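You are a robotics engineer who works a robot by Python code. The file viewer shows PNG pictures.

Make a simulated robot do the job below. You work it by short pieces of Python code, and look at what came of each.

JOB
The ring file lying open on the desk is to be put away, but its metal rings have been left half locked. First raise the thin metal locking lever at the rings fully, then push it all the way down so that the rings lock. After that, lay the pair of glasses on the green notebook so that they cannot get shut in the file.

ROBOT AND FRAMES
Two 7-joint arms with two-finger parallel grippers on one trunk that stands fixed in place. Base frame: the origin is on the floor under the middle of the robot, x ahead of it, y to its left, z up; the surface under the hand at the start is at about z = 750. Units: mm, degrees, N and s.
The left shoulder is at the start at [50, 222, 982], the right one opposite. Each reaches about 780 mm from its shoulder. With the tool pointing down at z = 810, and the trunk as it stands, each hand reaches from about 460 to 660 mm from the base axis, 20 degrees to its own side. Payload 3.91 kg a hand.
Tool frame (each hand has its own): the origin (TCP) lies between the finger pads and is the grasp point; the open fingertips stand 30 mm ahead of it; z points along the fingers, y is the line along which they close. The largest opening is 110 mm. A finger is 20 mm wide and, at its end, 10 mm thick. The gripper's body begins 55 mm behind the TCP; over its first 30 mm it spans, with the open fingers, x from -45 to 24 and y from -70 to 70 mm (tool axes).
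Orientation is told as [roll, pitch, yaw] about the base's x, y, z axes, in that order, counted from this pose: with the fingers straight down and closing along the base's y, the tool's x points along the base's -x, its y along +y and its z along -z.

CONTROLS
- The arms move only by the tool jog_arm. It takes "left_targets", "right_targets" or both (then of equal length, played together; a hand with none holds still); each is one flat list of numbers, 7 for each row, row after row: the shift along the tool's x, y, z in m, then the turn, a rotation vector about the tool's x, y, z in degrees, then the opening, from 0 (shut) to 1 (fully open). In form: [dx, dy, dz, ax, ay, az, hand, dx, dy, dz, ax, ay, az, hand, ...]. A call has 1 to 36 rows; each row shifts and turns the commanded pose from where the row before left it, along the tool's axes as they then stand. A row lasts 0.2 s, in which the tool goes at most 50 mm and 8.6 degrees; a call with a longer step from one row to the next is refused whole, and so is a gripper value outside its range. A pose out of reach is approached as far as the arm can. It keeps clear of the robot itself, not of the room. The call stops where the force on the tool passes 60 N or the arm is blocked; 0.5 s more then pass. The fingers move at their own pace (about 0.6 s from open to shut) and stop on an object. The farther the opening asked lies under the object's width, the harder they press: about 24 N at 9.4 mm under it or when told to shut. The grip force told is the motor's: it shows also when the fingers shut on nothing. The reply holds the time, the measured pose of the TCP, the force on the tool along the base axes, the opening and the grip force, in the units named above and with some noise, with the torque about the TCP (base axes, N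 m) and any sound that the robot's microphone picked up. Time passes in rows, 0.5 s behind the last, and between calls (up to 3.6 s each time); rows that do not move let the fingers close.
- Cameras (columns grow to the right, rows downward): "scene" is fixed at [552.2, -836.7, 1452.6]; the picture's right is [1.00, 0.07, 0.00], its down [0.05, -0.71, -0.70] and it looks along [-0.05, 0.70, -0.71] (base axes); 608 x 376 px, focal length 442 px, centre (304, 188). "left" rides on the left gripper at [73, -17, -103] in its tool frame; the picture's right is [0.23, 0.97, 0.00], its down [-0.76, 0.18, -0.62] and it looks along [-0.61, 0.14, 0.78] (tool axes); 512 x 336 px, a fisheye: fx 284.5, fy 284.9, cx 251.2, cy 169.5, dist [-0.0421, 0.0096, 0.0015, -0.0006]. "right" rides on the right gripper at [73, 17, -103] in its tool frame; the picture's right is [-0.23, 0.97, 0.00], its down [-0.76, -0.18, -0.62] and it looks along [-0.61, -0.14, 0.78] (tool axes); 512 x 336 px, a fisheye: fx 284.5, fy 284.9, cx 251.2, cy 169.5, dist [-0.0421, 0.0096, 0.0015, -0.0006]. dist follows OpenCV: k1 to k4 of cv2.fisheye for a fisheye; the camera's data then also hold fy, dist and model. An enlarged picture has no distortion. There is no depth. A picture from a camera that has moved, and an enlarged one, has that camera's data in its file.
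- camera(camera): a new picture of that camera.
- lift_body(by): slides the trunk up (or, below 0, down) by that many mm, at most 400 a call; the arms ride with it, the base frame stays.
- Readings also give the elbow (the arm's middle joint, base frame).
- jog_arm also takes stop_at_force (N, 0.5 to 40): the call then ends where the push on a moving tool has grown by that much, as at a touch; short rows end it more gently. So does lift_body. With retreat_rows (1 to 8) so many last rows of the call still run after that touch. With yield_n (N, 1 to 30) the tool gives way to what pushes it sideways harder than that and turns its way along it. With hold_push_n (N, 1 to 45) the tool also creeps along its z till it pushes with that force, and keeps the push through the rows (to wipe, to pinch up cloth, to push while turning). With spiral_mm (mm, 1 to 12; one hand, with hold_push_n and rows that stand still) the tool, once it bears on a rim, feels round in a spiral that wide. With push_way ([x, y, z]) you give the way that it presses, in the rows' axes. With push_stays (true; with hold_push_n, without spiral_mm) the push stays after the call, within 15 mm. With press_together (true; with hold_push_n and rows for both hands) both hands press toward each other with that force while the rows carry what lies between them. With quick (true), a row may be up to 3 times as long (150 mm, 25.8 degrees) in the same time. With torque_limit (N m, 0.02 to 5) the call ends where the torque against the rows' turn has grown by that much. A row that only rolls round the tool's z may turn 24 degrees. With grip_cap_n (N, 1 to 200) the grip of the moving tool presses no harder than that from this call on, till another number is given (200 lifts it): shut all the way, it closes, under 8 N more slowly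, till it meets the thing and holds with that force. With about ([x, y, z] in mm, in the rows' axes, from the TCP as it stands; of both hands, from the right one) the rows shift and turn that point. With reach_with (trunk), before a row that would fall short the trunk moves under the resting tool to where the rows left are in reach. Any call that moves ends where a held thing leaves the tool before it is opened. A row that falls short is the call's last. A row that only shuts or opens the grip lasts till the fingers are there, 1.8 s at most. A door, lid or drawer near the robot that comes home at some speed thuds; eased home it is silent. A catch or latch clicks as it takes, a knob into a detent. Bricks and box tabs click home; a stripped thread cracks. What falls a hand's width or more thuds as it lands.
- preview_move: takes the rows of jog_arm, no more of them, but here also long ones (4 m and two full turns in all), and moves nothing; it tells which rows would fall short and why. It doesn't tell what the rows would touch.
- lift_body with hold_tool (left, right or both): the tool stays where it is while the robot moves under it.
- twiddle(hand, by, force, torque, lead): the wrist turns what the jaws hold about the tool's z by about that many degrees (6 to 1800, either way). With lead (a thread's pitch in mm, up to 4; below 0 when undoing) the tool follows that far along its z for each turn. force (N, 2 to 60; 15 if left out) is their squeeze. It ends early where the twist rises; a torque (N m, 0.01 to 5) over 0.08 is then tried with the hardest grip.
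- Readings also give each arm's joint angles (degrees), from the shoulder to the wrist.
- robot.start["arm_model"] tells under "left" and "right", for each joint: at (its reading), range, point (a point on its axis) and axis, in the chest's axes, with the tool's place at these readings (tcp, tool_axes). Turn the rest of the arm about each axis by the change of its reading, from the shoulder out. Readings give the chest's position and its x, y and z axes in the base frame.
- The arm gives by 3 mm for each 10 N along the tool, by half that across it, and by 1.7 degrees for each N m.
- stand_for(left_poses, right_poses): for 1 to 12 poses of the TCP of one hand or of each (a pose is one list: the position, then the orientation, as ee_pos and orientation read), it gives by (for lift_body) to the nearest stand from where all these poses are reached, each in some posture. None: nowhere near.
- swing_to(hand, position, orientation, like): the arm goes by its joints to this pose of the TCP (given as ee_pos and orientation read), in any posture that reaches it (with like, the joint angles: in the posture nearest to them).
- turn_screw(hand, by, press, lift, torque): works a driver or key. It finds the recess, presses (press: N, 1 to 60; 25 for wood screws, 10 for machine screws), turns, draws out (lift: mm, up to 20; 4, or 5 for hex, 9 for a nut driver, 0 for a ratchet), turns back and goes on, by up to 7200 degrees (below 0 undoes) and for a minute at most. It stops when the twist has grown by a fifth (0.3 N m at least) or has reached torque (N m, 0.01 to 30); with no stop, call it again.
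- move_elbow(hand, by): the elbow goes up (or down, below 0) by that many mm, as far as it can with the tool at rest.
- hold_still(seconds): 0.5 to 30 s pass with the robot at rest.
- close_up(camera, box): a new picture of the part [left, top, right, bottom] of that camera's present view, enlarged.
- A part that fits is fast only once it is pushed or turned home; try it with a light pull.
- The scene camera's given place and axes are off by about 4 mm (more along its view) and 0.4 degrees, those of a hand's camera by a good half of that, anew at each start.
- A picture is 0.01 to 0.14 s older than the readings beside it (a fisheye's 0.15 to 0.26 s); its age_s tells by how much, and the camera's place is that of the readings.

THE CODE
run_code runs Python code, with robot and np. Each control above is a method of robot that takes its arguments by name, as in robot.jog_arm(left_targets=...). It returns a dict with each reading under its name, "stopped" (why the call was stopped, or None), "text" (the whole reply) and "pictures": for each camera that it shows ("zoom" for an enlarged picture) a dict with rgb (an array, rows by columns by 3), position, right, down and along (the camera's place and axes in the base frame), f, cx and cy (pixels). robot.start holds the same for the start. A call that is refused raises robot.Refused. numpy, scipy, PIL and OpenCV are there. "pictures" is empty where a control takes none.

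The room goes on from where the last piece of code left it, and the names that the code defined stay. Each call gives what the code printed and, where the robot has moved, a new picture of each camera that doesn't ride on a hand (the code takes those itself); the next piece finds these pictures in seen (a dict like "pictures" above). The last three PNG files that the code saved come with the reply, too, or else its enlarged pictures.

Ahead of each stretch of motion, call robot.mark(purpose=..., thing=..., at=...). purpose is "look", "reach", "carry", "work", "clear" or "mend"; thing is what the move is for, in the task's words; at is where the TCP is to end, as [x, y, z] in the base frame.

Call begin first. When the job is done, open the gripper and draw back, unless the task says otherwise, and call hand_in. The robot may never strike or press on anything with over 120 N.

Request:
begin()

```text
The code runs in /workdir/runs/start0.
time: 0.0
left_ee_pos: [398.3, -64.8, 1053.6]
left_orientation: [-0.1, 0.0, 0.0]
left_force: [-0.2, -0.1, 0.5]
left_ft_torque: [0.02, -0.03, -0.04]
left_finger_gap: 109.9
left_grip_force: 0.1
left_joint angles: [122.3, -3.3, -82.3, 62.1, -62.8, 108.8, -107.7]
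left_elbow: [297.2, 186.0, 1141.0]
right_ee_pos: [350.1, -414.0, 1083.5]
right_orientation: [0.1, 0.0, 0.0]
right_force: [0.5, 0.0, 0.3]
right_ft_torque: [0.0, -0.02, 0.03]
right_finger_gap: 109.9
right_grip_force: 0.0
right_joint angles: [-5.3, 127.0, 26.8, 84.4, -52.8, 109.4, -168.3]
right_elbow: [87.7, -452.8, 1167.9]
trunk travel left (down, up): [-224.0, 259.0]
chest position: [1.1, 0.6, 981.7]
chest axes: [[1.0, 0.0, 0.0], [0.0, 1.0, 0.0], [0.0, 0.0, 1.0]]
at 0 s; pictures: scene
```

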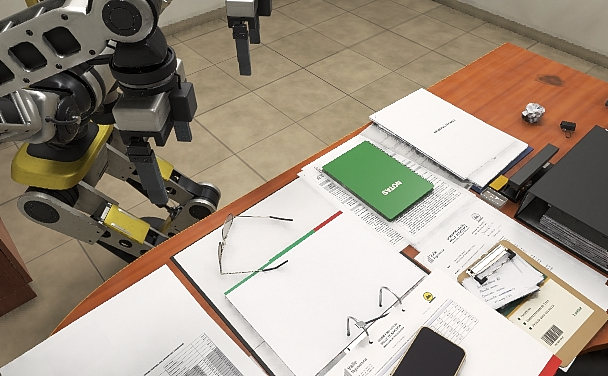

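```python
from PIL import Image
import cv2
print(robot.start.keys())
s=robot.start['pictures']['scene']
print({k:v for k,v in s.items() if k!='rgb'})
z1=robot.close_up(camera='scene',box=[310,260,450,376])
Image.fromarray(z1['pictures']['zoom']['rgb']).save('a.png')
print({k:v for k,v in z1['pictures']['zoom'].items() if k!='rgb'}, z1['pictures']['zoom']['rgb'].shape)
L0=robot.camera(camera='left');R0=robot.camera(camera='right')
Image.fromarray(L0['pictures']['left']['rgb']).resize((1024,672),Image.LANCZOS).save('b.png')
Image.fromarray(R0['pictures']['right']['rgb']).resize((1024,672),Image.LANCZOS).save('c.png')
print({k:v for k,v in L0['pictures']['left'].items() if k!='rgb'})
print({k:v for k,v in R0['pictures']['right'].items() if k!='rgb'})
print(robot.start['arm_model'])
```

```text
dict_keys(['stopped', 'text', 'time', 'left_ee_pos', 'left_orientation', 'left_force', 'left_ft_torque', 'left_finger_gap', 'left_grip_force', 'left_joint angles', 'left_elbow', 'right_ee_pos', 'right_orientation', 'right_force', 'right_ft_torque', 'right_finger_gap', 'right_grip_force', 'right_joint angles', 'right_elbow', 'trunk travel left (down, up)', 'chest position', 'chest axes', 'pictures', 'arm_model'])
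{'position': array([ 552.2, -836.7, 1452.6]), 'right': array([0.9977, 0.0682, 0.    ]), 'down': array([ 0.0486, -0.7116, -0.7009]), 'along': array([-0.0478,  0.6993, -0.7133]), 'f': 442.5, 'cx': 304.0, 'cy': 188.0, 'age_s': 0.078}
{'position': array([ 552.2, -836.7, 1452.6]), 'right': array([0.9977, 0.0682, 0.    ]), 'down': array([ 0.0486, -0.7116, -0.7009]), 'along': array([-0.0478,  0.6993, -0.7133]), 'f': 1434.2, 'cx': 57.7, 'cy': -233.4, 'age_s': 0.078} (376, 608, 3)
{'position': array([ 325.2,  -83.3, 1157.3]), 'right': array([-0.2296,  0.9733, -0.0013]), 'down': array([0.7616, 0.1805, 0.6224]), 'along': array([ 0.6061,  0.142 , -0.7826]), 'f': 284.5, 'cx': 251.2, 'cy': 169.5, 'fy': 284.9, 'dist': array([-0.0421,  0.0096,  0.0015, -0.0006]), 'model': 'fisheye', 'age_s': 0.181}
{'position': array([ 276.7, -399.8, 1185.6]), 'right': array([0.2266, 0.9739, 0.0011]), 'down': array([ 0.761 , -0.1777,  0.6239]), 'along': array([ 0.6078, -0.1406, -0.7815]), 'f': 284.5, 'cx': 251.2, 'cy': 169.5, 'fy': 284.9, 'dist': array([-0.0421,  0.0096,  0.0015, -0.0006]), 'model': 'fisheye', 'age_s': 0.253}
{'left': {'at': [122.27, -3.32, -82.28, 62.05, -62.85, 108.82, -107.66], 'range': [[-66.0, 170.0], [-23.0, 147.0], [-147.0, 147.0], [2.0, 144.0], [-164.0, 164.0], [-115.0, 115.0], [-172.0, 172.0]], 'point': [[50.0, 157.8, 0.0], [50.0, 222.2, 0.0], [125.4, 217.1, 47.6], [298.8, 185.2, 160.3], [341.5, 110.4, 198.7], [398.2, -66.0, 262.0], [398.2, -66.0, 207.0]], 'axis': [[0.0, -1.0, 0.0], [-0.5339, 0.0, 0.8456], [-0.8441, 0.0579, -0.533], [0.5225, -0.1342, -0.842], [-0.2894, 0.901, -0.3231], [0.9521, 0.3058, 0.0], [-0.0001, 0.0004, 1.0]], 'slides': [False, False, False, False, False, False, False], 'tcp': [398.2, -66.1, 72.0], 'tool_axes': [[-1.0, -0.0025, -0.0001], [-0.0025, 1.0, -0.0004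], [0.0001, -0.0004, -1.0]]}, 'right': {'at': [-5.27, 127.04, 26.77, 84.42, -52.76, 109.43, -168.26], 'range': [[-66.0, 170.0], [-23.0, 147.0], [-147.0, 147.0], [2.0, 144.0], [-164.0, 164.0], [-115.0, 115.0], [-172.0, 172.0]], 'point': [[50.0, -157.8, 0.0], [50.0, -222.2, 0.0], [54.9, -293.5, 53.6], [84.9, -454.4, 184.0], [169.3, -453.0, 226.1], [350.1, -415.4, 291.3], [350.1, -415.3, 236.3]], 'axis': [[0.0, -1.0, 0.0], [-0.9958, 0.0, 0.0919], [0.0554, -0.7982, 0.5998], [-0.383, 0.5378, 0.751], [0.9231, 0.1925, 0.333], [-0.2043, 0.9789, 0.0006], [0.0003, 0.0006, -1.0]], 'slides': [False, False, False, False, False, False, False], 'tcp': [350.1, -415.2, 101.3], 'tool_axes': [[-1.0, -0.0009, -0.0003], [-0.0009, 1.0, 0.0006], [0.0003, 0.0006, -1.0]]}}
at 0 s; pictures: a.png, b.png, c.png
```

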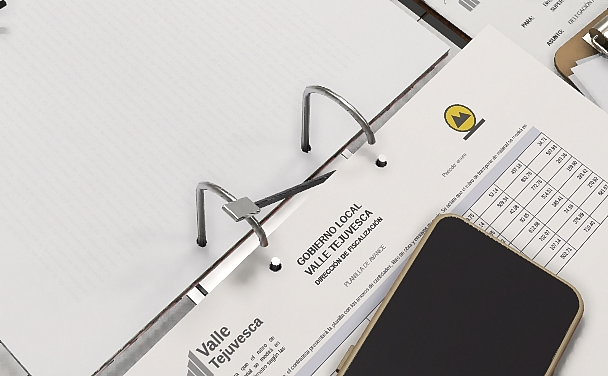

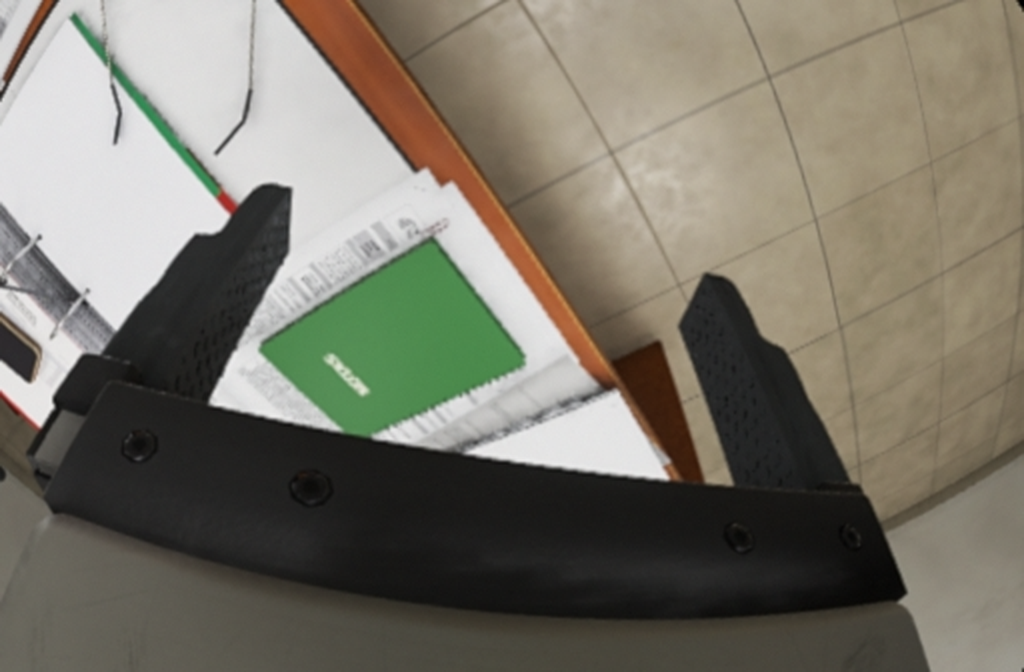

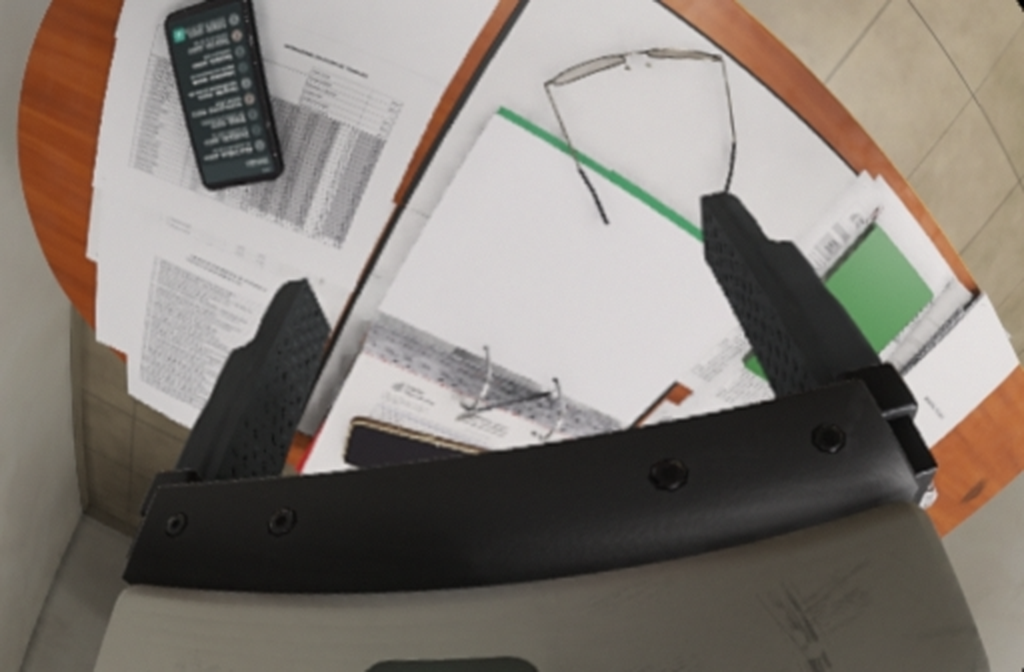

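```python
def zoom(cam,box,name=None,scale=2):
    z=robot.close_up(camera=cam,box=box)['pictures']['zoom']
    if name:
        im=Image.fromarray(z['rgb']); im.resize((im.width*scale,im.height*scale),Image.LANCZOS).save(name)
    return z
zs=zoom('scene',[325,280,425,342],'a.png')
zr=zoom('right',[215,163,300,225],'b.png')
zl=zoom('left',[0,105,85,175],'c.png')
for z in (zs,zr,zl): print({k:v for k,v in z.items() if k!='rgb'},z['rgb'].shape)
```

```text
{'position': array([ 552.2, -836.7, 1452.6]), 'right': array([0.9977, 0.0682, 0.    ]), 'down': array([ 0.0486, -0.7116, -0.7009]), 'along': array([-0.0478,  0.6993, -0.7133]), 'f': 2683.3, 'cx': -126.6, 'cy': -557.9, 'age_s': 0.078} (376, 608, 3)
{'position': array([ 276.7, -399.8, 1185.6]), 'right': array([0.2266, 0.9739, 0.0011]), 'down': array([ 0.761 , -0.1777,  0.6239]), 'along': array([ 0.6078, -0.1406, -0.7815]), 'f': 1674.9, 'cx': 217.2, 'cy': 107.7, 'age_s': 0.253} (512, 512, 3)
{'position': array([ 325.2,  -83.3, 1157.3]), 'right': array([-0.2296,  0.9733, -0.0013]), 'down': array([0.7616, 0.1805, 0.6224]), 'along': array([ 0.6061,  0.142 , -0.7826]), 'f': 787.8, 'cx': 1041.6, 'cy': 378.2, 'age_s': 0.181} (512, 512, 3)
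at 0 s; pictures: a.png, b.png, c.png
```

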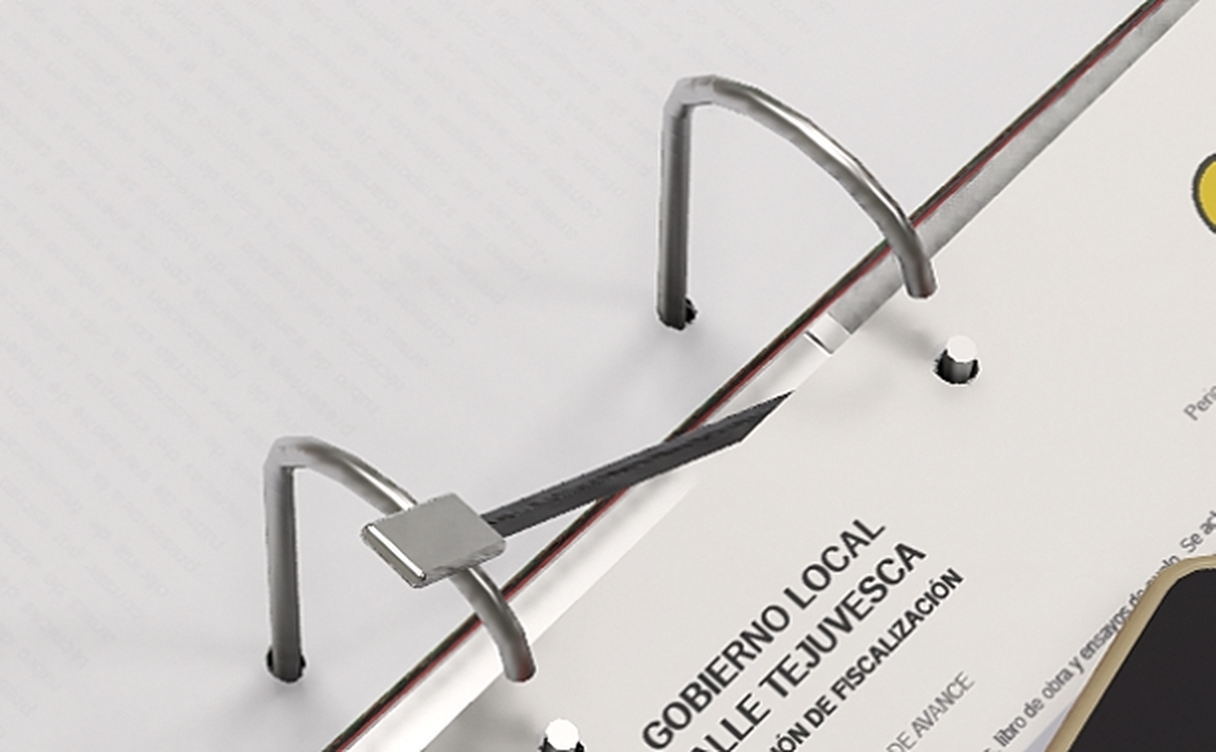

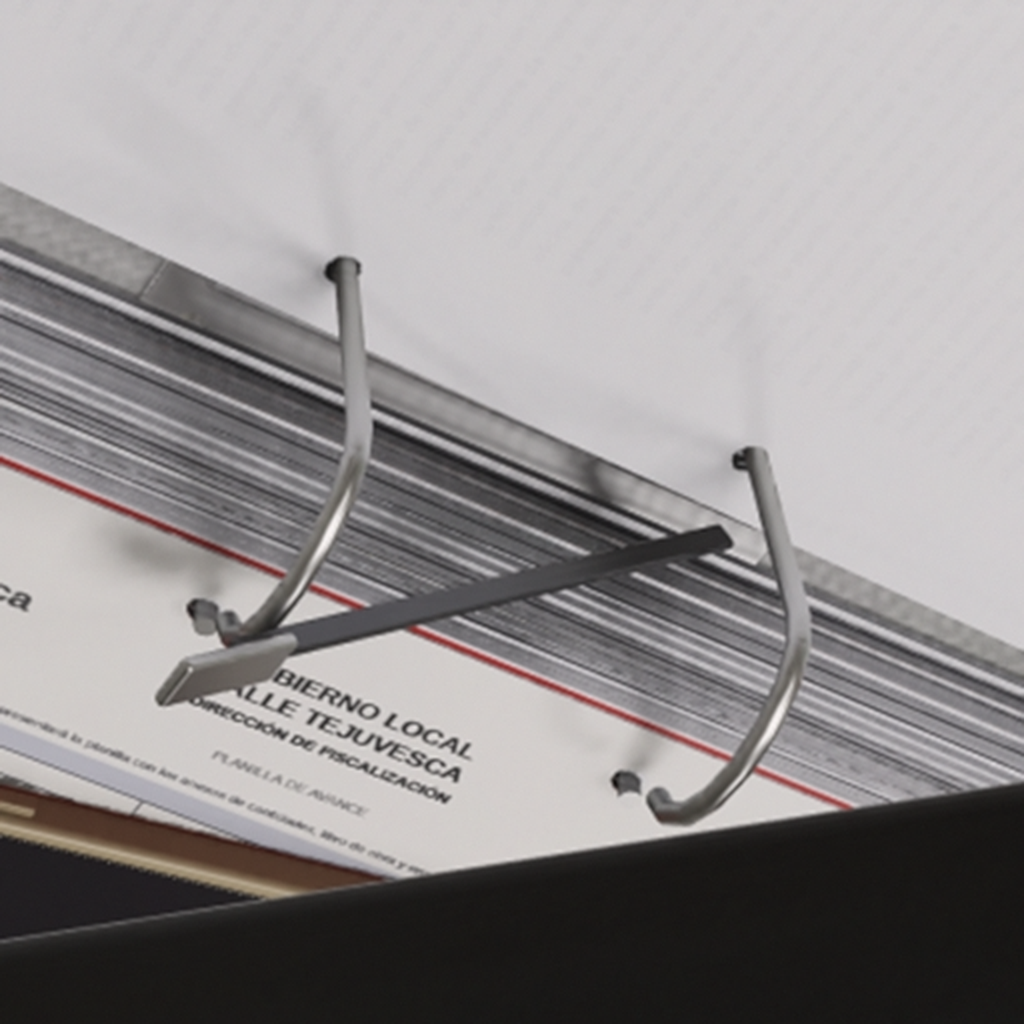

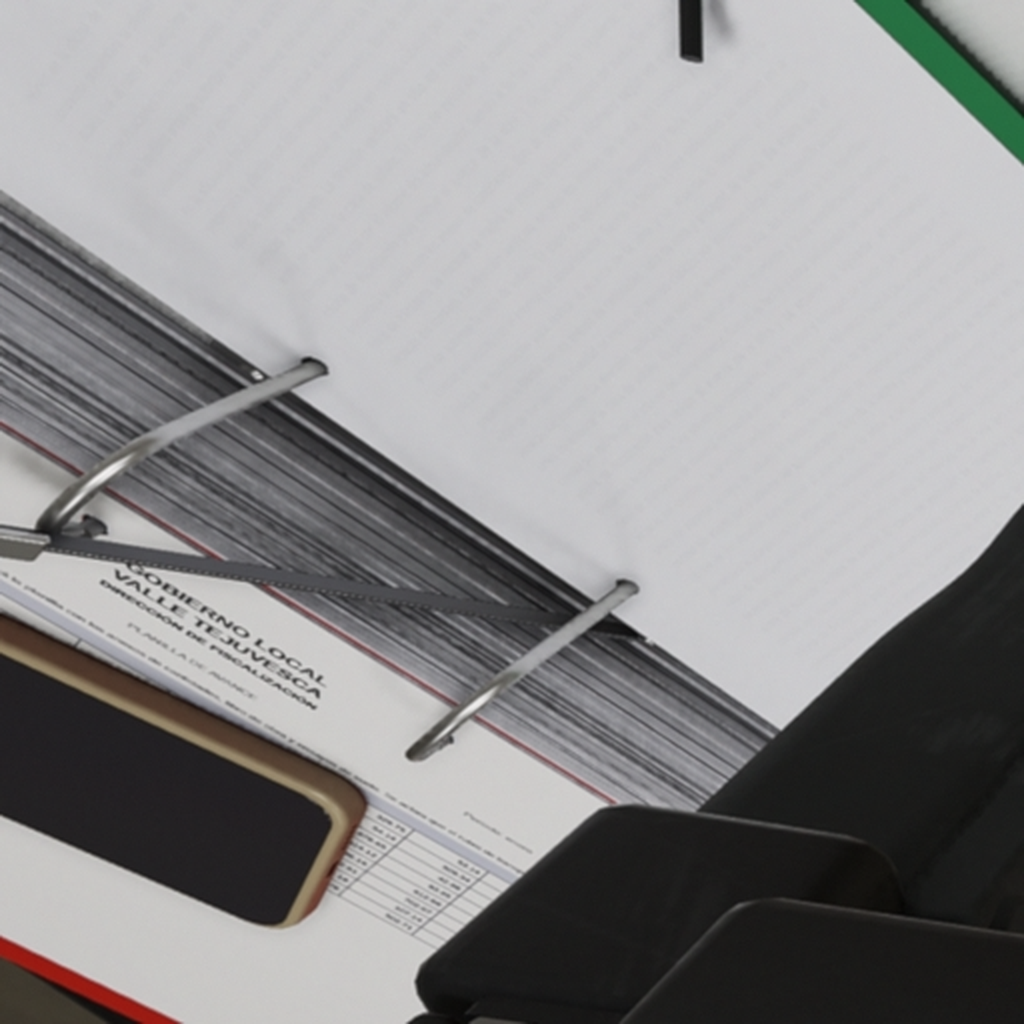

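```python
def ray(p,uv,scale=1):
    u,v=(np.array(uv,float)+0.5)/scale-0.5
    if p.get('model')=='fisheye':
        K=np.array([[p['f'],0,p['cx']],[0,p['fy'],p['cy']],[0,0,1]])
        x,y=cv2.fisheye.undistortPoints(np.array([[[u,v]]]),K,np.array(p['dist']))[0,0]
    else:
        x,y=(u-p['cx'])/p['f'],(v-p['cy'])/p['f']
    d=x*np.array(p['right'])+y*np.array(p['down'])+np.array(p['along'])
    return np.array(p['position'],float),d/np.linalg.norm(d)
def tri(*rays):
    A=np.zeros((3,3));b=np.zeros(3)
    for o,d in rays:
        M=np.eye(3)-np.outer(d,d);A+=M;b+=M@o
    X=np.linalg.solve(A,b)
    return X.round(1),[round(float(np.linalg.norm(np.cross(X-o,d))),1) for o,d in rays]
def onz(r,z):
    o,d=r;return (o+d*(z-o[2])/d[2]).round(1)
def proj(p,X,scale=1):
    q=np.array(X,float)-p['position'];x,y,z=q@p['right'],q@p['down'],q@p['along']
    if p.get('model')=='fisheye':
        K=np.array([[p['f'],0,p['cx']],[0,p['fy'],p['cy']],[0,0,1]])
        uv=cv2.fisheye.distortPoints(np.array([[[x/z,y/z]]]),K,np.array(p['dist']))[0,0]
    else: uv=np.array([p['cx']+p['f']*x/z,p['cy']+p['f']*y/z])
    return (uv+0.5)*scale-0.5
pts={'holeA':((286,665),(343,268),(313,367)),'holeB':((677,315),(750,459),(625,586)),
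'postA':((561,733),(205,624),None),'postB':((961,349),(629,789),None),
'rholeB':((956,369),(625,781),None),
'tipL':((364,530),(187,657),None),'tipR':((421,582),(158,698),None),
'tabrootL':((449,494),(294,635),None),
'neck':((492,526),(295,644),(50,544)),
'ringendA':((519,675),(228,620),None),'ringendB':((921,290),(657,797),None),
'foot':(None,(728,536),(648,634))}
for k,v in pts.items():
    rs=[ray(p,uv,2) for p,uv in zip((zs,zr,zl),v) if uv]
    print(k,*tri(*rs), tri(*rs[:2]))
g1=zoom('scene',[200,195,310,285],'a.png')
g2=zoom('right',[262,10,382,125],'b.png')
n1=zoom('scene',[300,125,470,235],'c.png')
```

```text
holeA [ 603.9 -494.2  770.6] [3.8, 3.8, 0.8] (array([ 604.2, -493.8,  769. ]), [3.8, 3.8])
holeB [ 659.5 -437.5  770.5] [4.2, 3.7, 0.8] (array([ 659.5, -437.3,  769.6]), [4.0, 4.0])
postA [ 635.  -522.6  812.9] [3.4, 3.4] (array([ 635. , -522.6,  812.9]), [3.4, 3.4])
postB [ 689.6 -465.   811.8] [3.0, 3.0] (array([ 689.6, -465. ,  811.8]), [3.0, 3.0])
rholeB [ 689.5 -466.1  809.3] [3.6, 3.6] (array([ 689.5, -466.1,  809.3]), [3.6, 3.6])
tipL [ 607.5 -515.4  847.7] [3.0, 3.0] (array([ 607.5, -515.4,  847.7]), [3.0, 3.0])
tipR [ 614.3 -521.8  848. ] [3.1, 3.1] (array([ 614.3, -521.8,  848. ]), [3.1, 3.1])
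tabrootL [ 619.3 -503.   834.9] [3.0, 3.0] (array([ 619.3, -503. ,  834.9]), [3.0, 3.0])
neck [ 623.5 -505.9  834. ] [3.1, 4.2, 1.9] (array([ 625.1, -504.7,  830.8]), [3.2, 3.2])
ringendA [ 629.7 -517.4  818. ] [3.7, 3.7] (array([ 629.7, -517.4,  818. ]), [3.7, 3.7])
ringendB [ 684.  -460.2  818.8] [3.6, 3.6] (array([ 684. , -460.2,  818.8]), [3.6, 3.6])
foot [ 682.8 -441.8  765.9] [0.8, 0.8] (array([ 682.8, -441.8,  765.9]), [0.8, 0.8])
at 0 s; pictures: a.png, b.png, c.png
```

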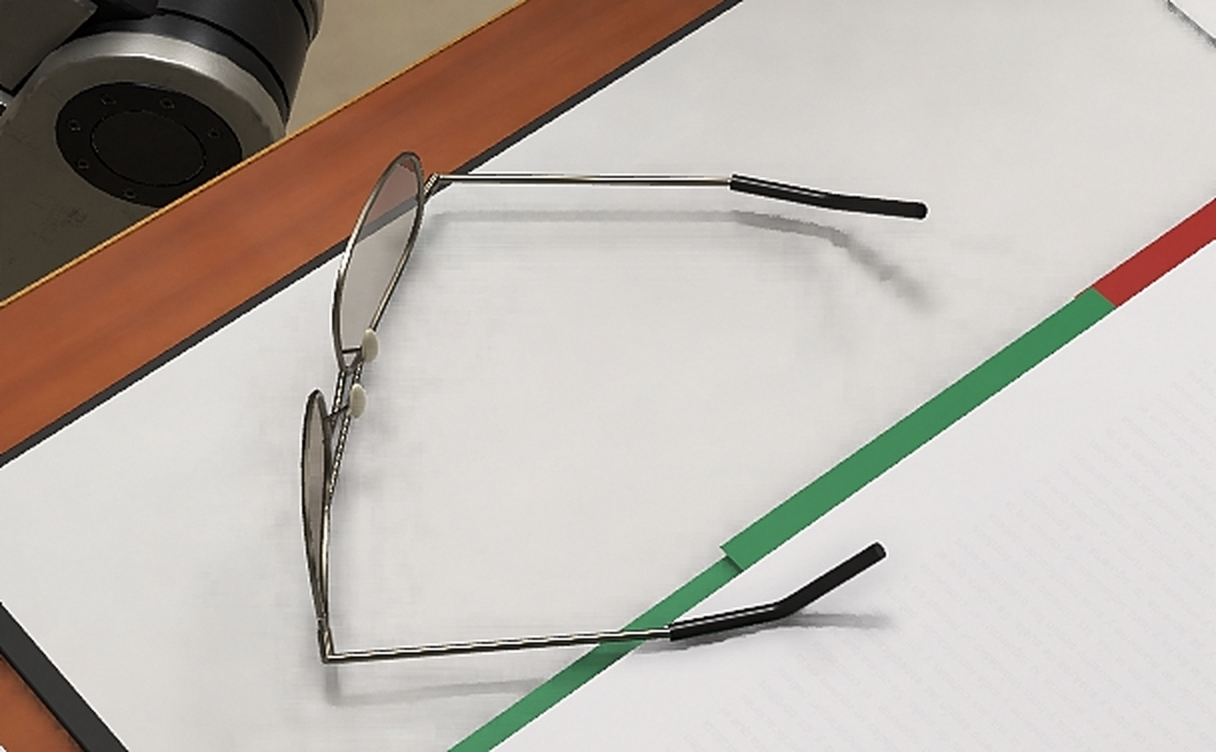

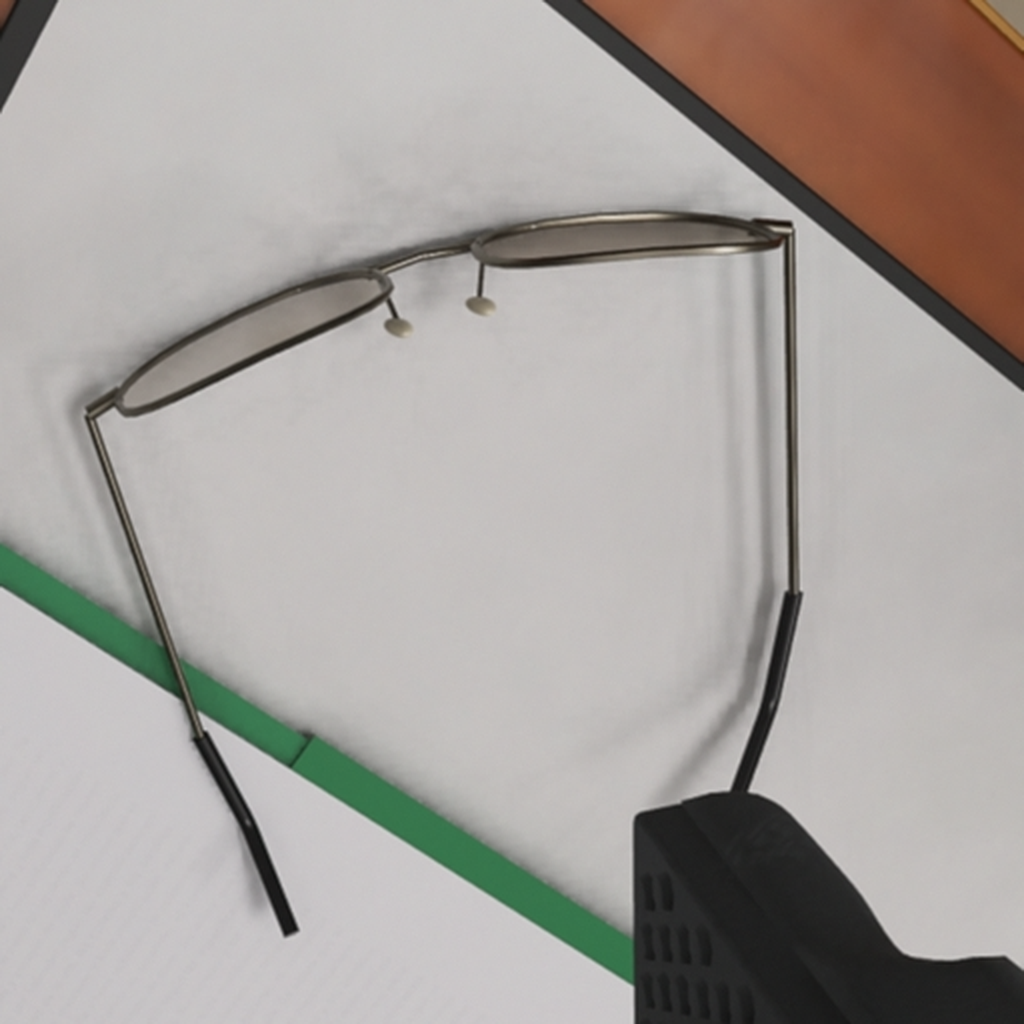

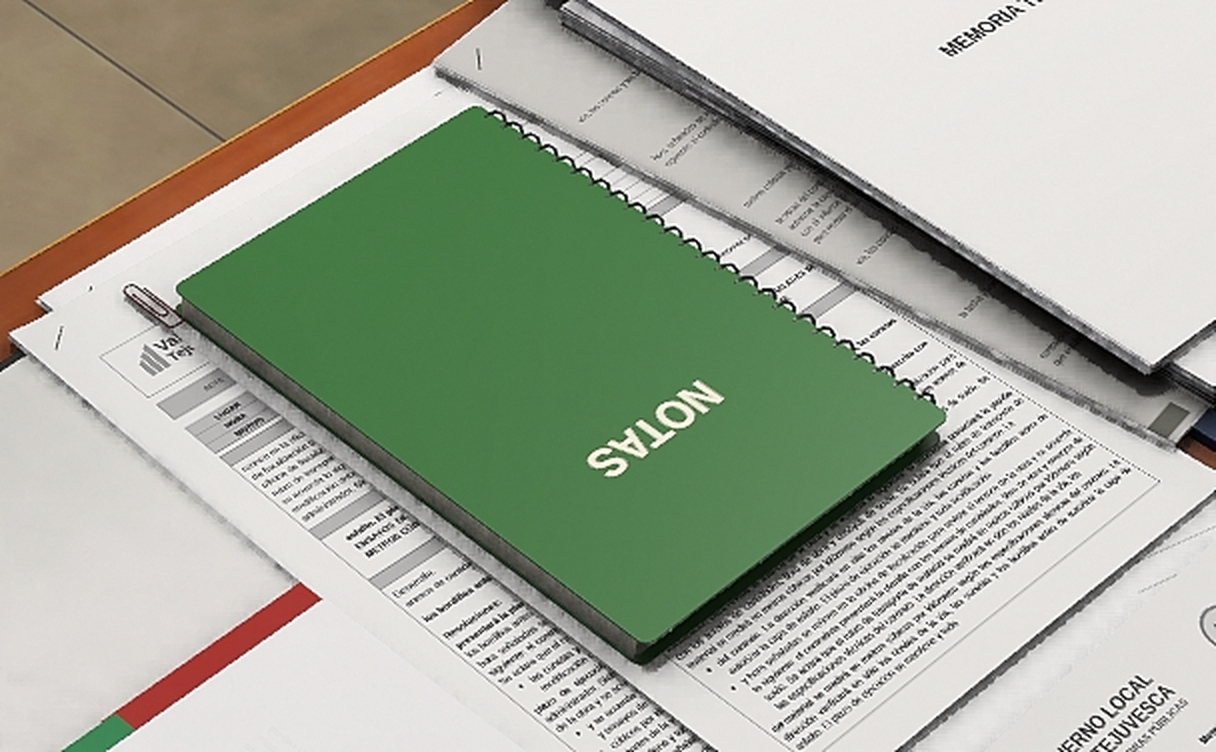

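```python
f1=zoom('scene',[105,120,215,215],'a.png')
f2=zoom('scene',[200,0,300,85],'b.png')
f3=zoom('right',[70,125,190,245],'c.png')
for z in (f1,f2,f3): print({k:v for k,v in z.items() if k in('f','cx','cy')},z['rgb'].shape)
```

```text
{'f': 1751.2, 'cx': 873.9, 'cy': 269.1} (376, 608, 3)
{'f': 1957.2, 'cx': 542.9, 'cy': 831.6} (376, 608, 3)
{'f': 910.3, 'cx': 711.2, 'cy': 193.1} (512, 512, 3)
at 0 s; pictures: a.png, b.png, c.png
```

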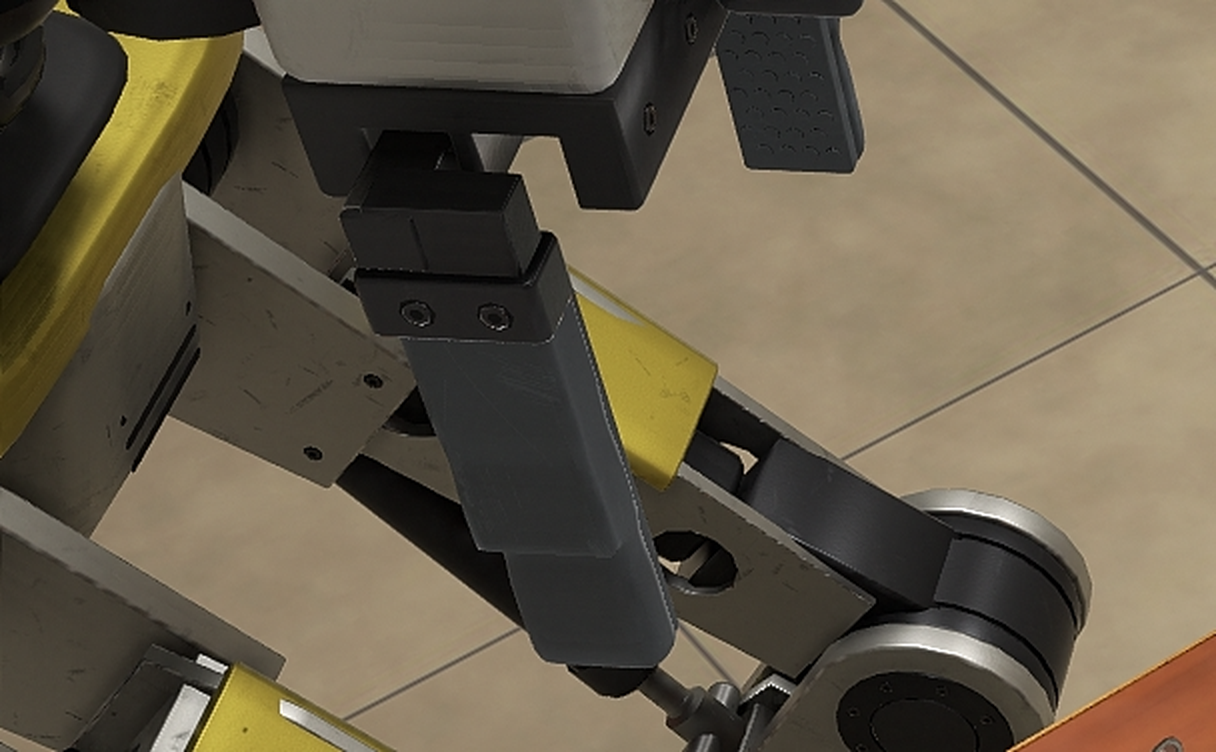

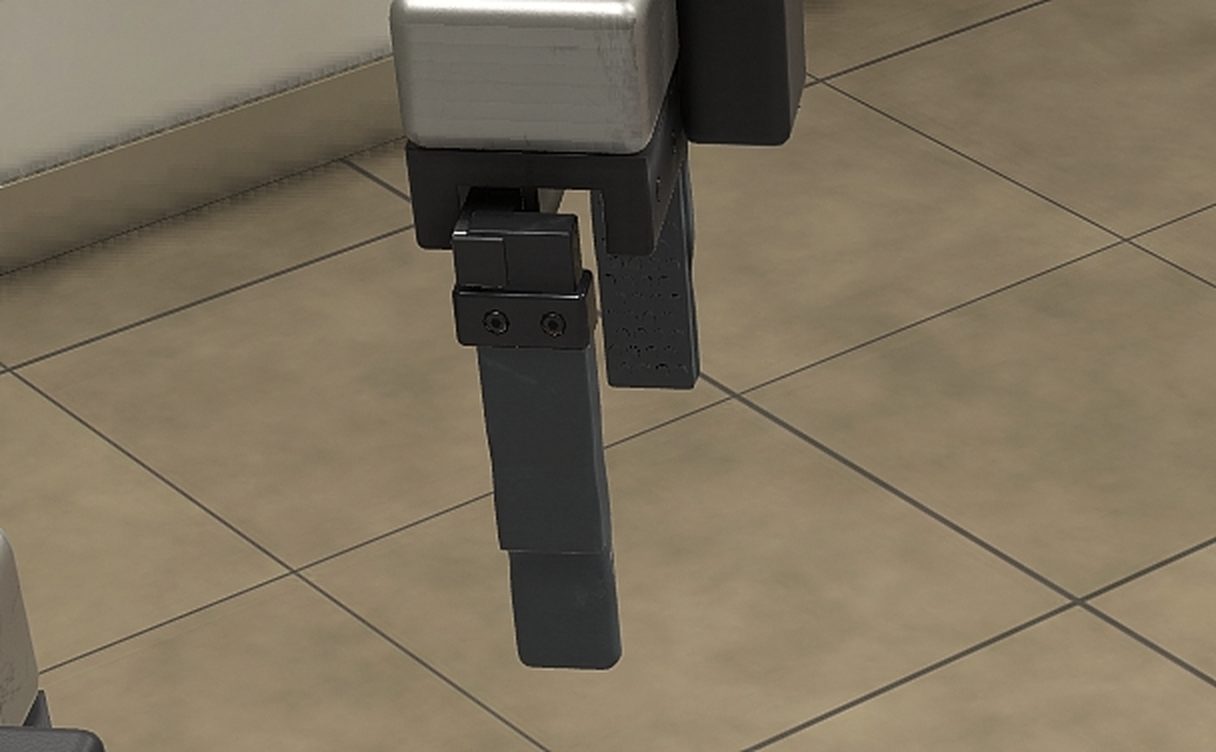

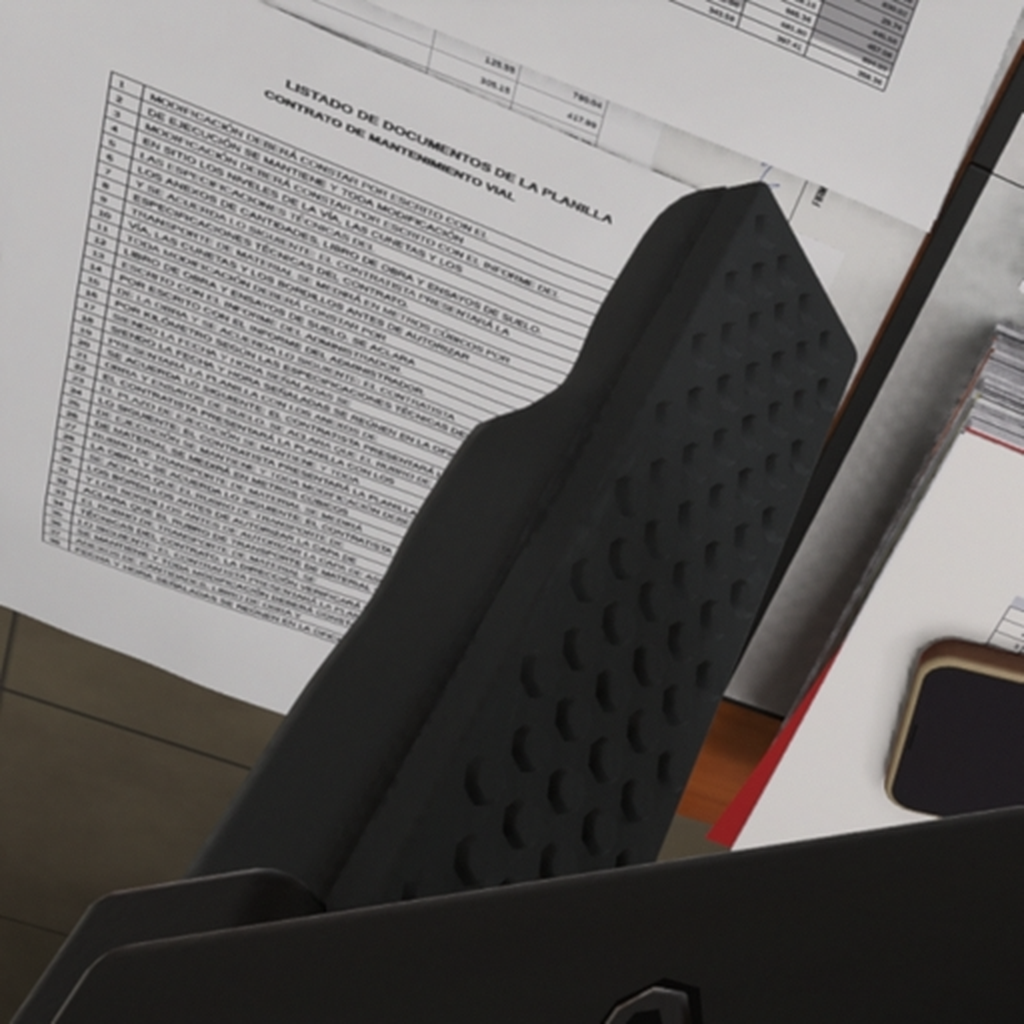

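```python
from scipy.spatial.transform import Rotation as Rot, Slerp
R0m=np.diag([-1.,1,-1])
def Rof(o): return Rot.from_euler('xyz',o,degrees=True).as_matrix()@R0m
def oof(R): return Rot.from_matrix(R@R0m.T).as_euler('xyz',degrees=True)
st=robot.start
def tool2base(r,h,p): return np.array(r[h+'_ee_pos'])+Rof(r[h+'_orientation'])@np.array(p,float)
for x in (10,-10):
    print('R f3',proj(f3,tool2base(st,'right',[x,-55,30]),2))
    print('R f1 far',proj(f1,tool2base(st,'right',[x,55,30]),2),'near',proj(f1,tool2base(st,'right',[x,-62,28]),2))
    print('L f2 far',proj(f2,tool2base(st,'left',[x,55,30]),2),'near',proj(f2,tool2base(st,'left',[x,-62,28]),2))
f4=zoom('right',[330,80,440,190],'a.png')
f5=zoom('right',[250,200,330,235],None)
p1=zoom('right',[262,180,292,210],'b.png')
p2=zoom('right',[222,188,256,218],'c.png')
for x in (10,-10): print('R f4',proj(f4,tool2base(st,'right',[x,55,30]),2))
for i in range(4):
    r=robot.camera(camera='right'); print(r.get('right_ee_pos'),r.get('right_orientation'),r['pictures']['right']['position'])
print(tool2base(st,'right',[73,17,-103]))
```

```text
R f3 [784.81252765 123.13581612]
R f1 far [751.17398162 145.40296394] near [548.12742722 611.77336545]
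L f2 far [616.23300354 366.69893747] near [529.14463831 628.45364233]
R f3 [882.58420521 311.95026064]
R f1 far [860.96118625 150.22605305] near [674.30530064 618.15057022]
L f2 far [703.37553544 369.57703285] near [625.17990492 631.93863062]
R f4 [205.51140654 237.81659984]
R f4 [201.81112667 473.51883553]
None None [ 276.7 -399.8 1185.6]
None None [ 276.7 -399.8 1185.6]
None None [ 276.7 -399.8 1185.6]
None None [ 276.7 -399.8 1185.6]
[ 277.1        -397.17979471 1186.5295137 ]
at 0 s; pictures: a.png, b.png, c.png
```

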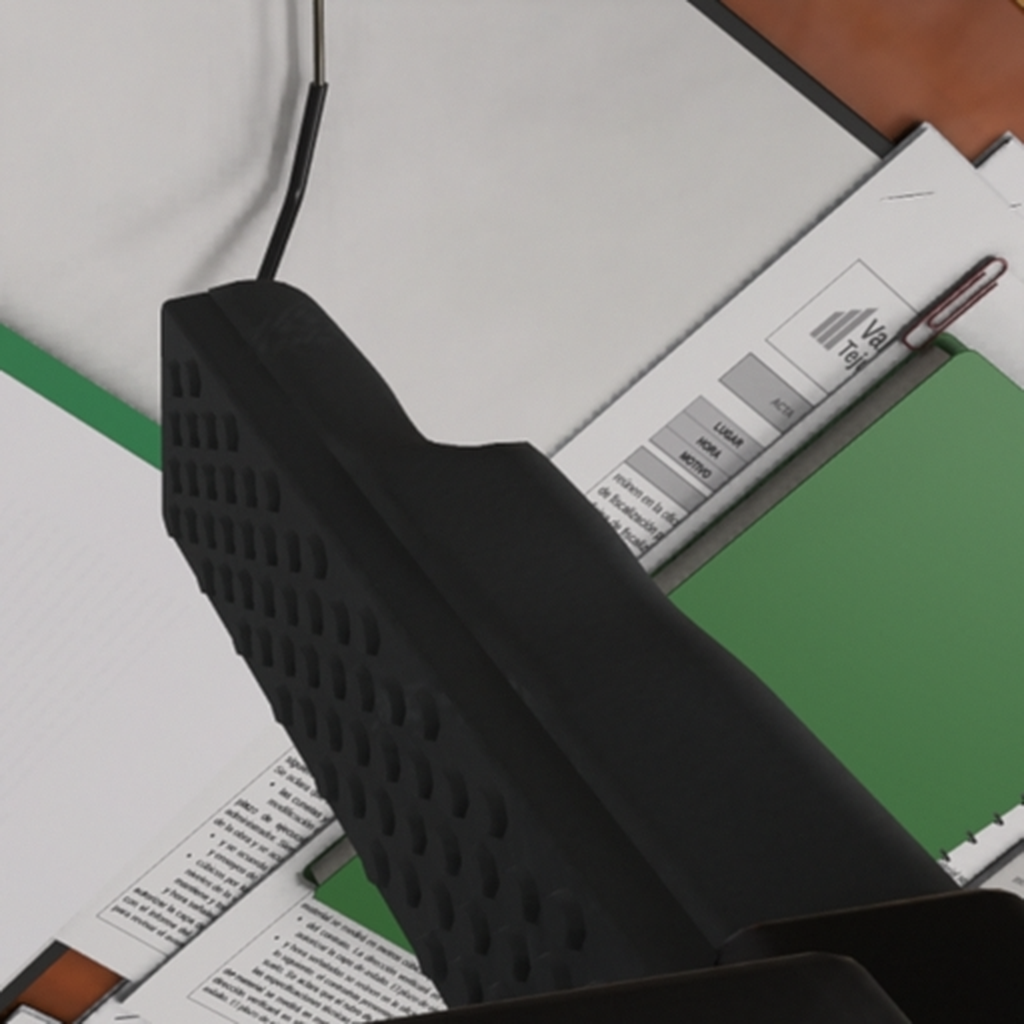

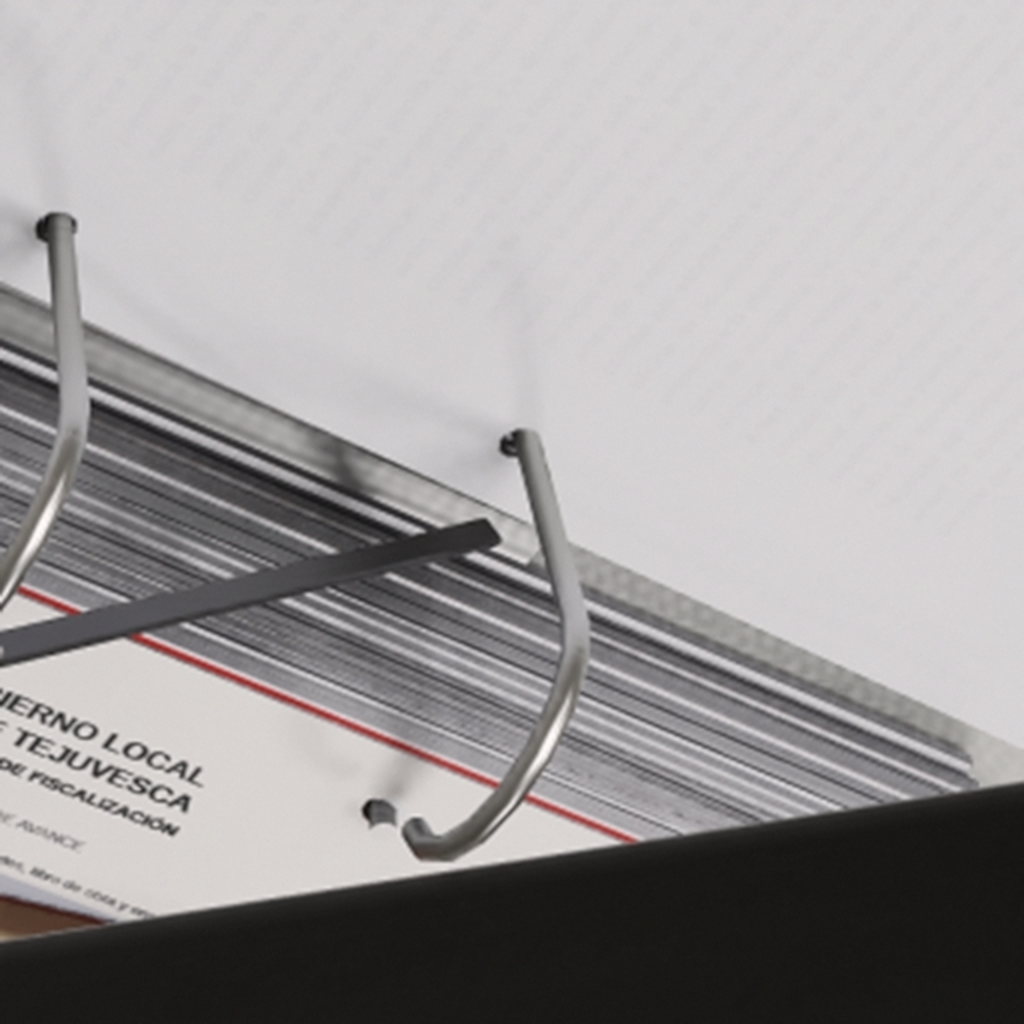

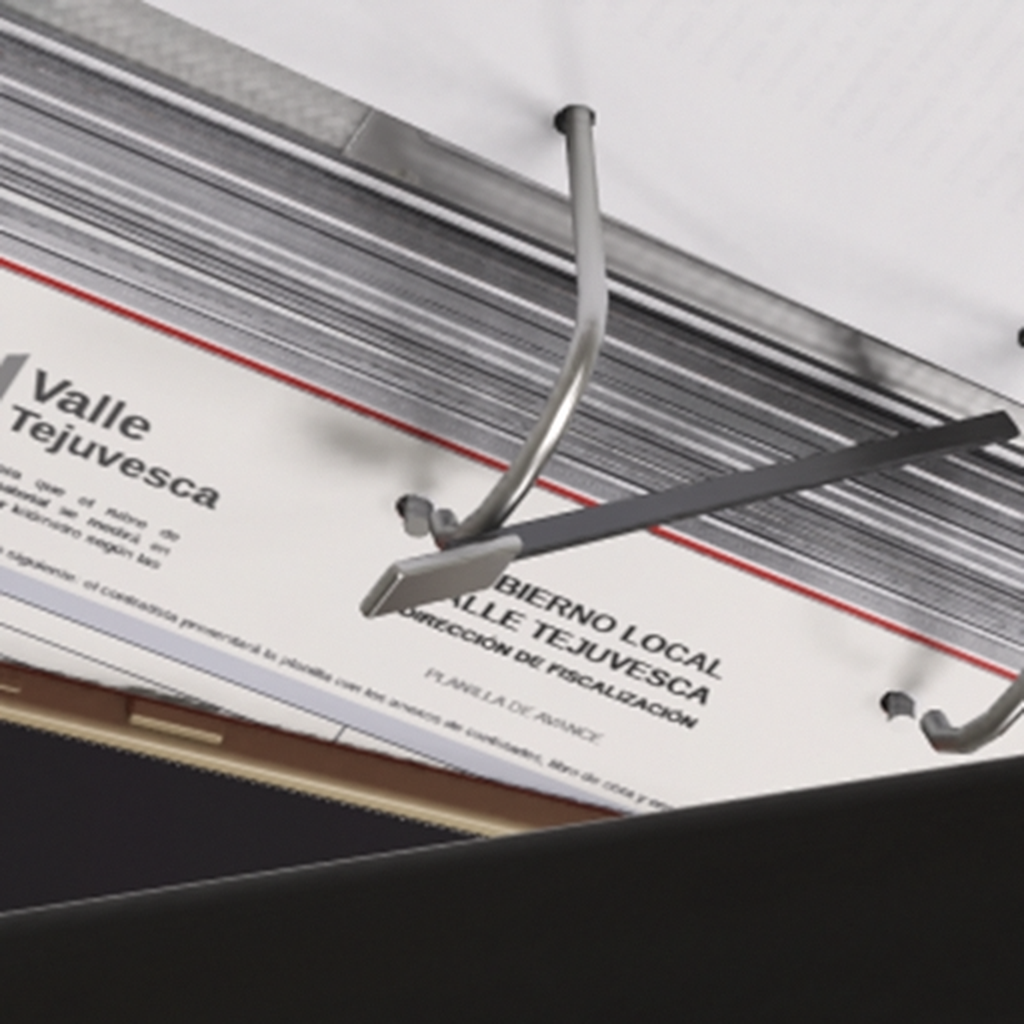

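```python
l1=zoom('left',[100,70,280,230],'a.png')
l2=zoom('left',[20,0,160,120],'b.png')
l3=zoom('left',[290,120,410,240],'c.png')
```

```text
at 0 s; pictures: a.png, b.png, c.png
```

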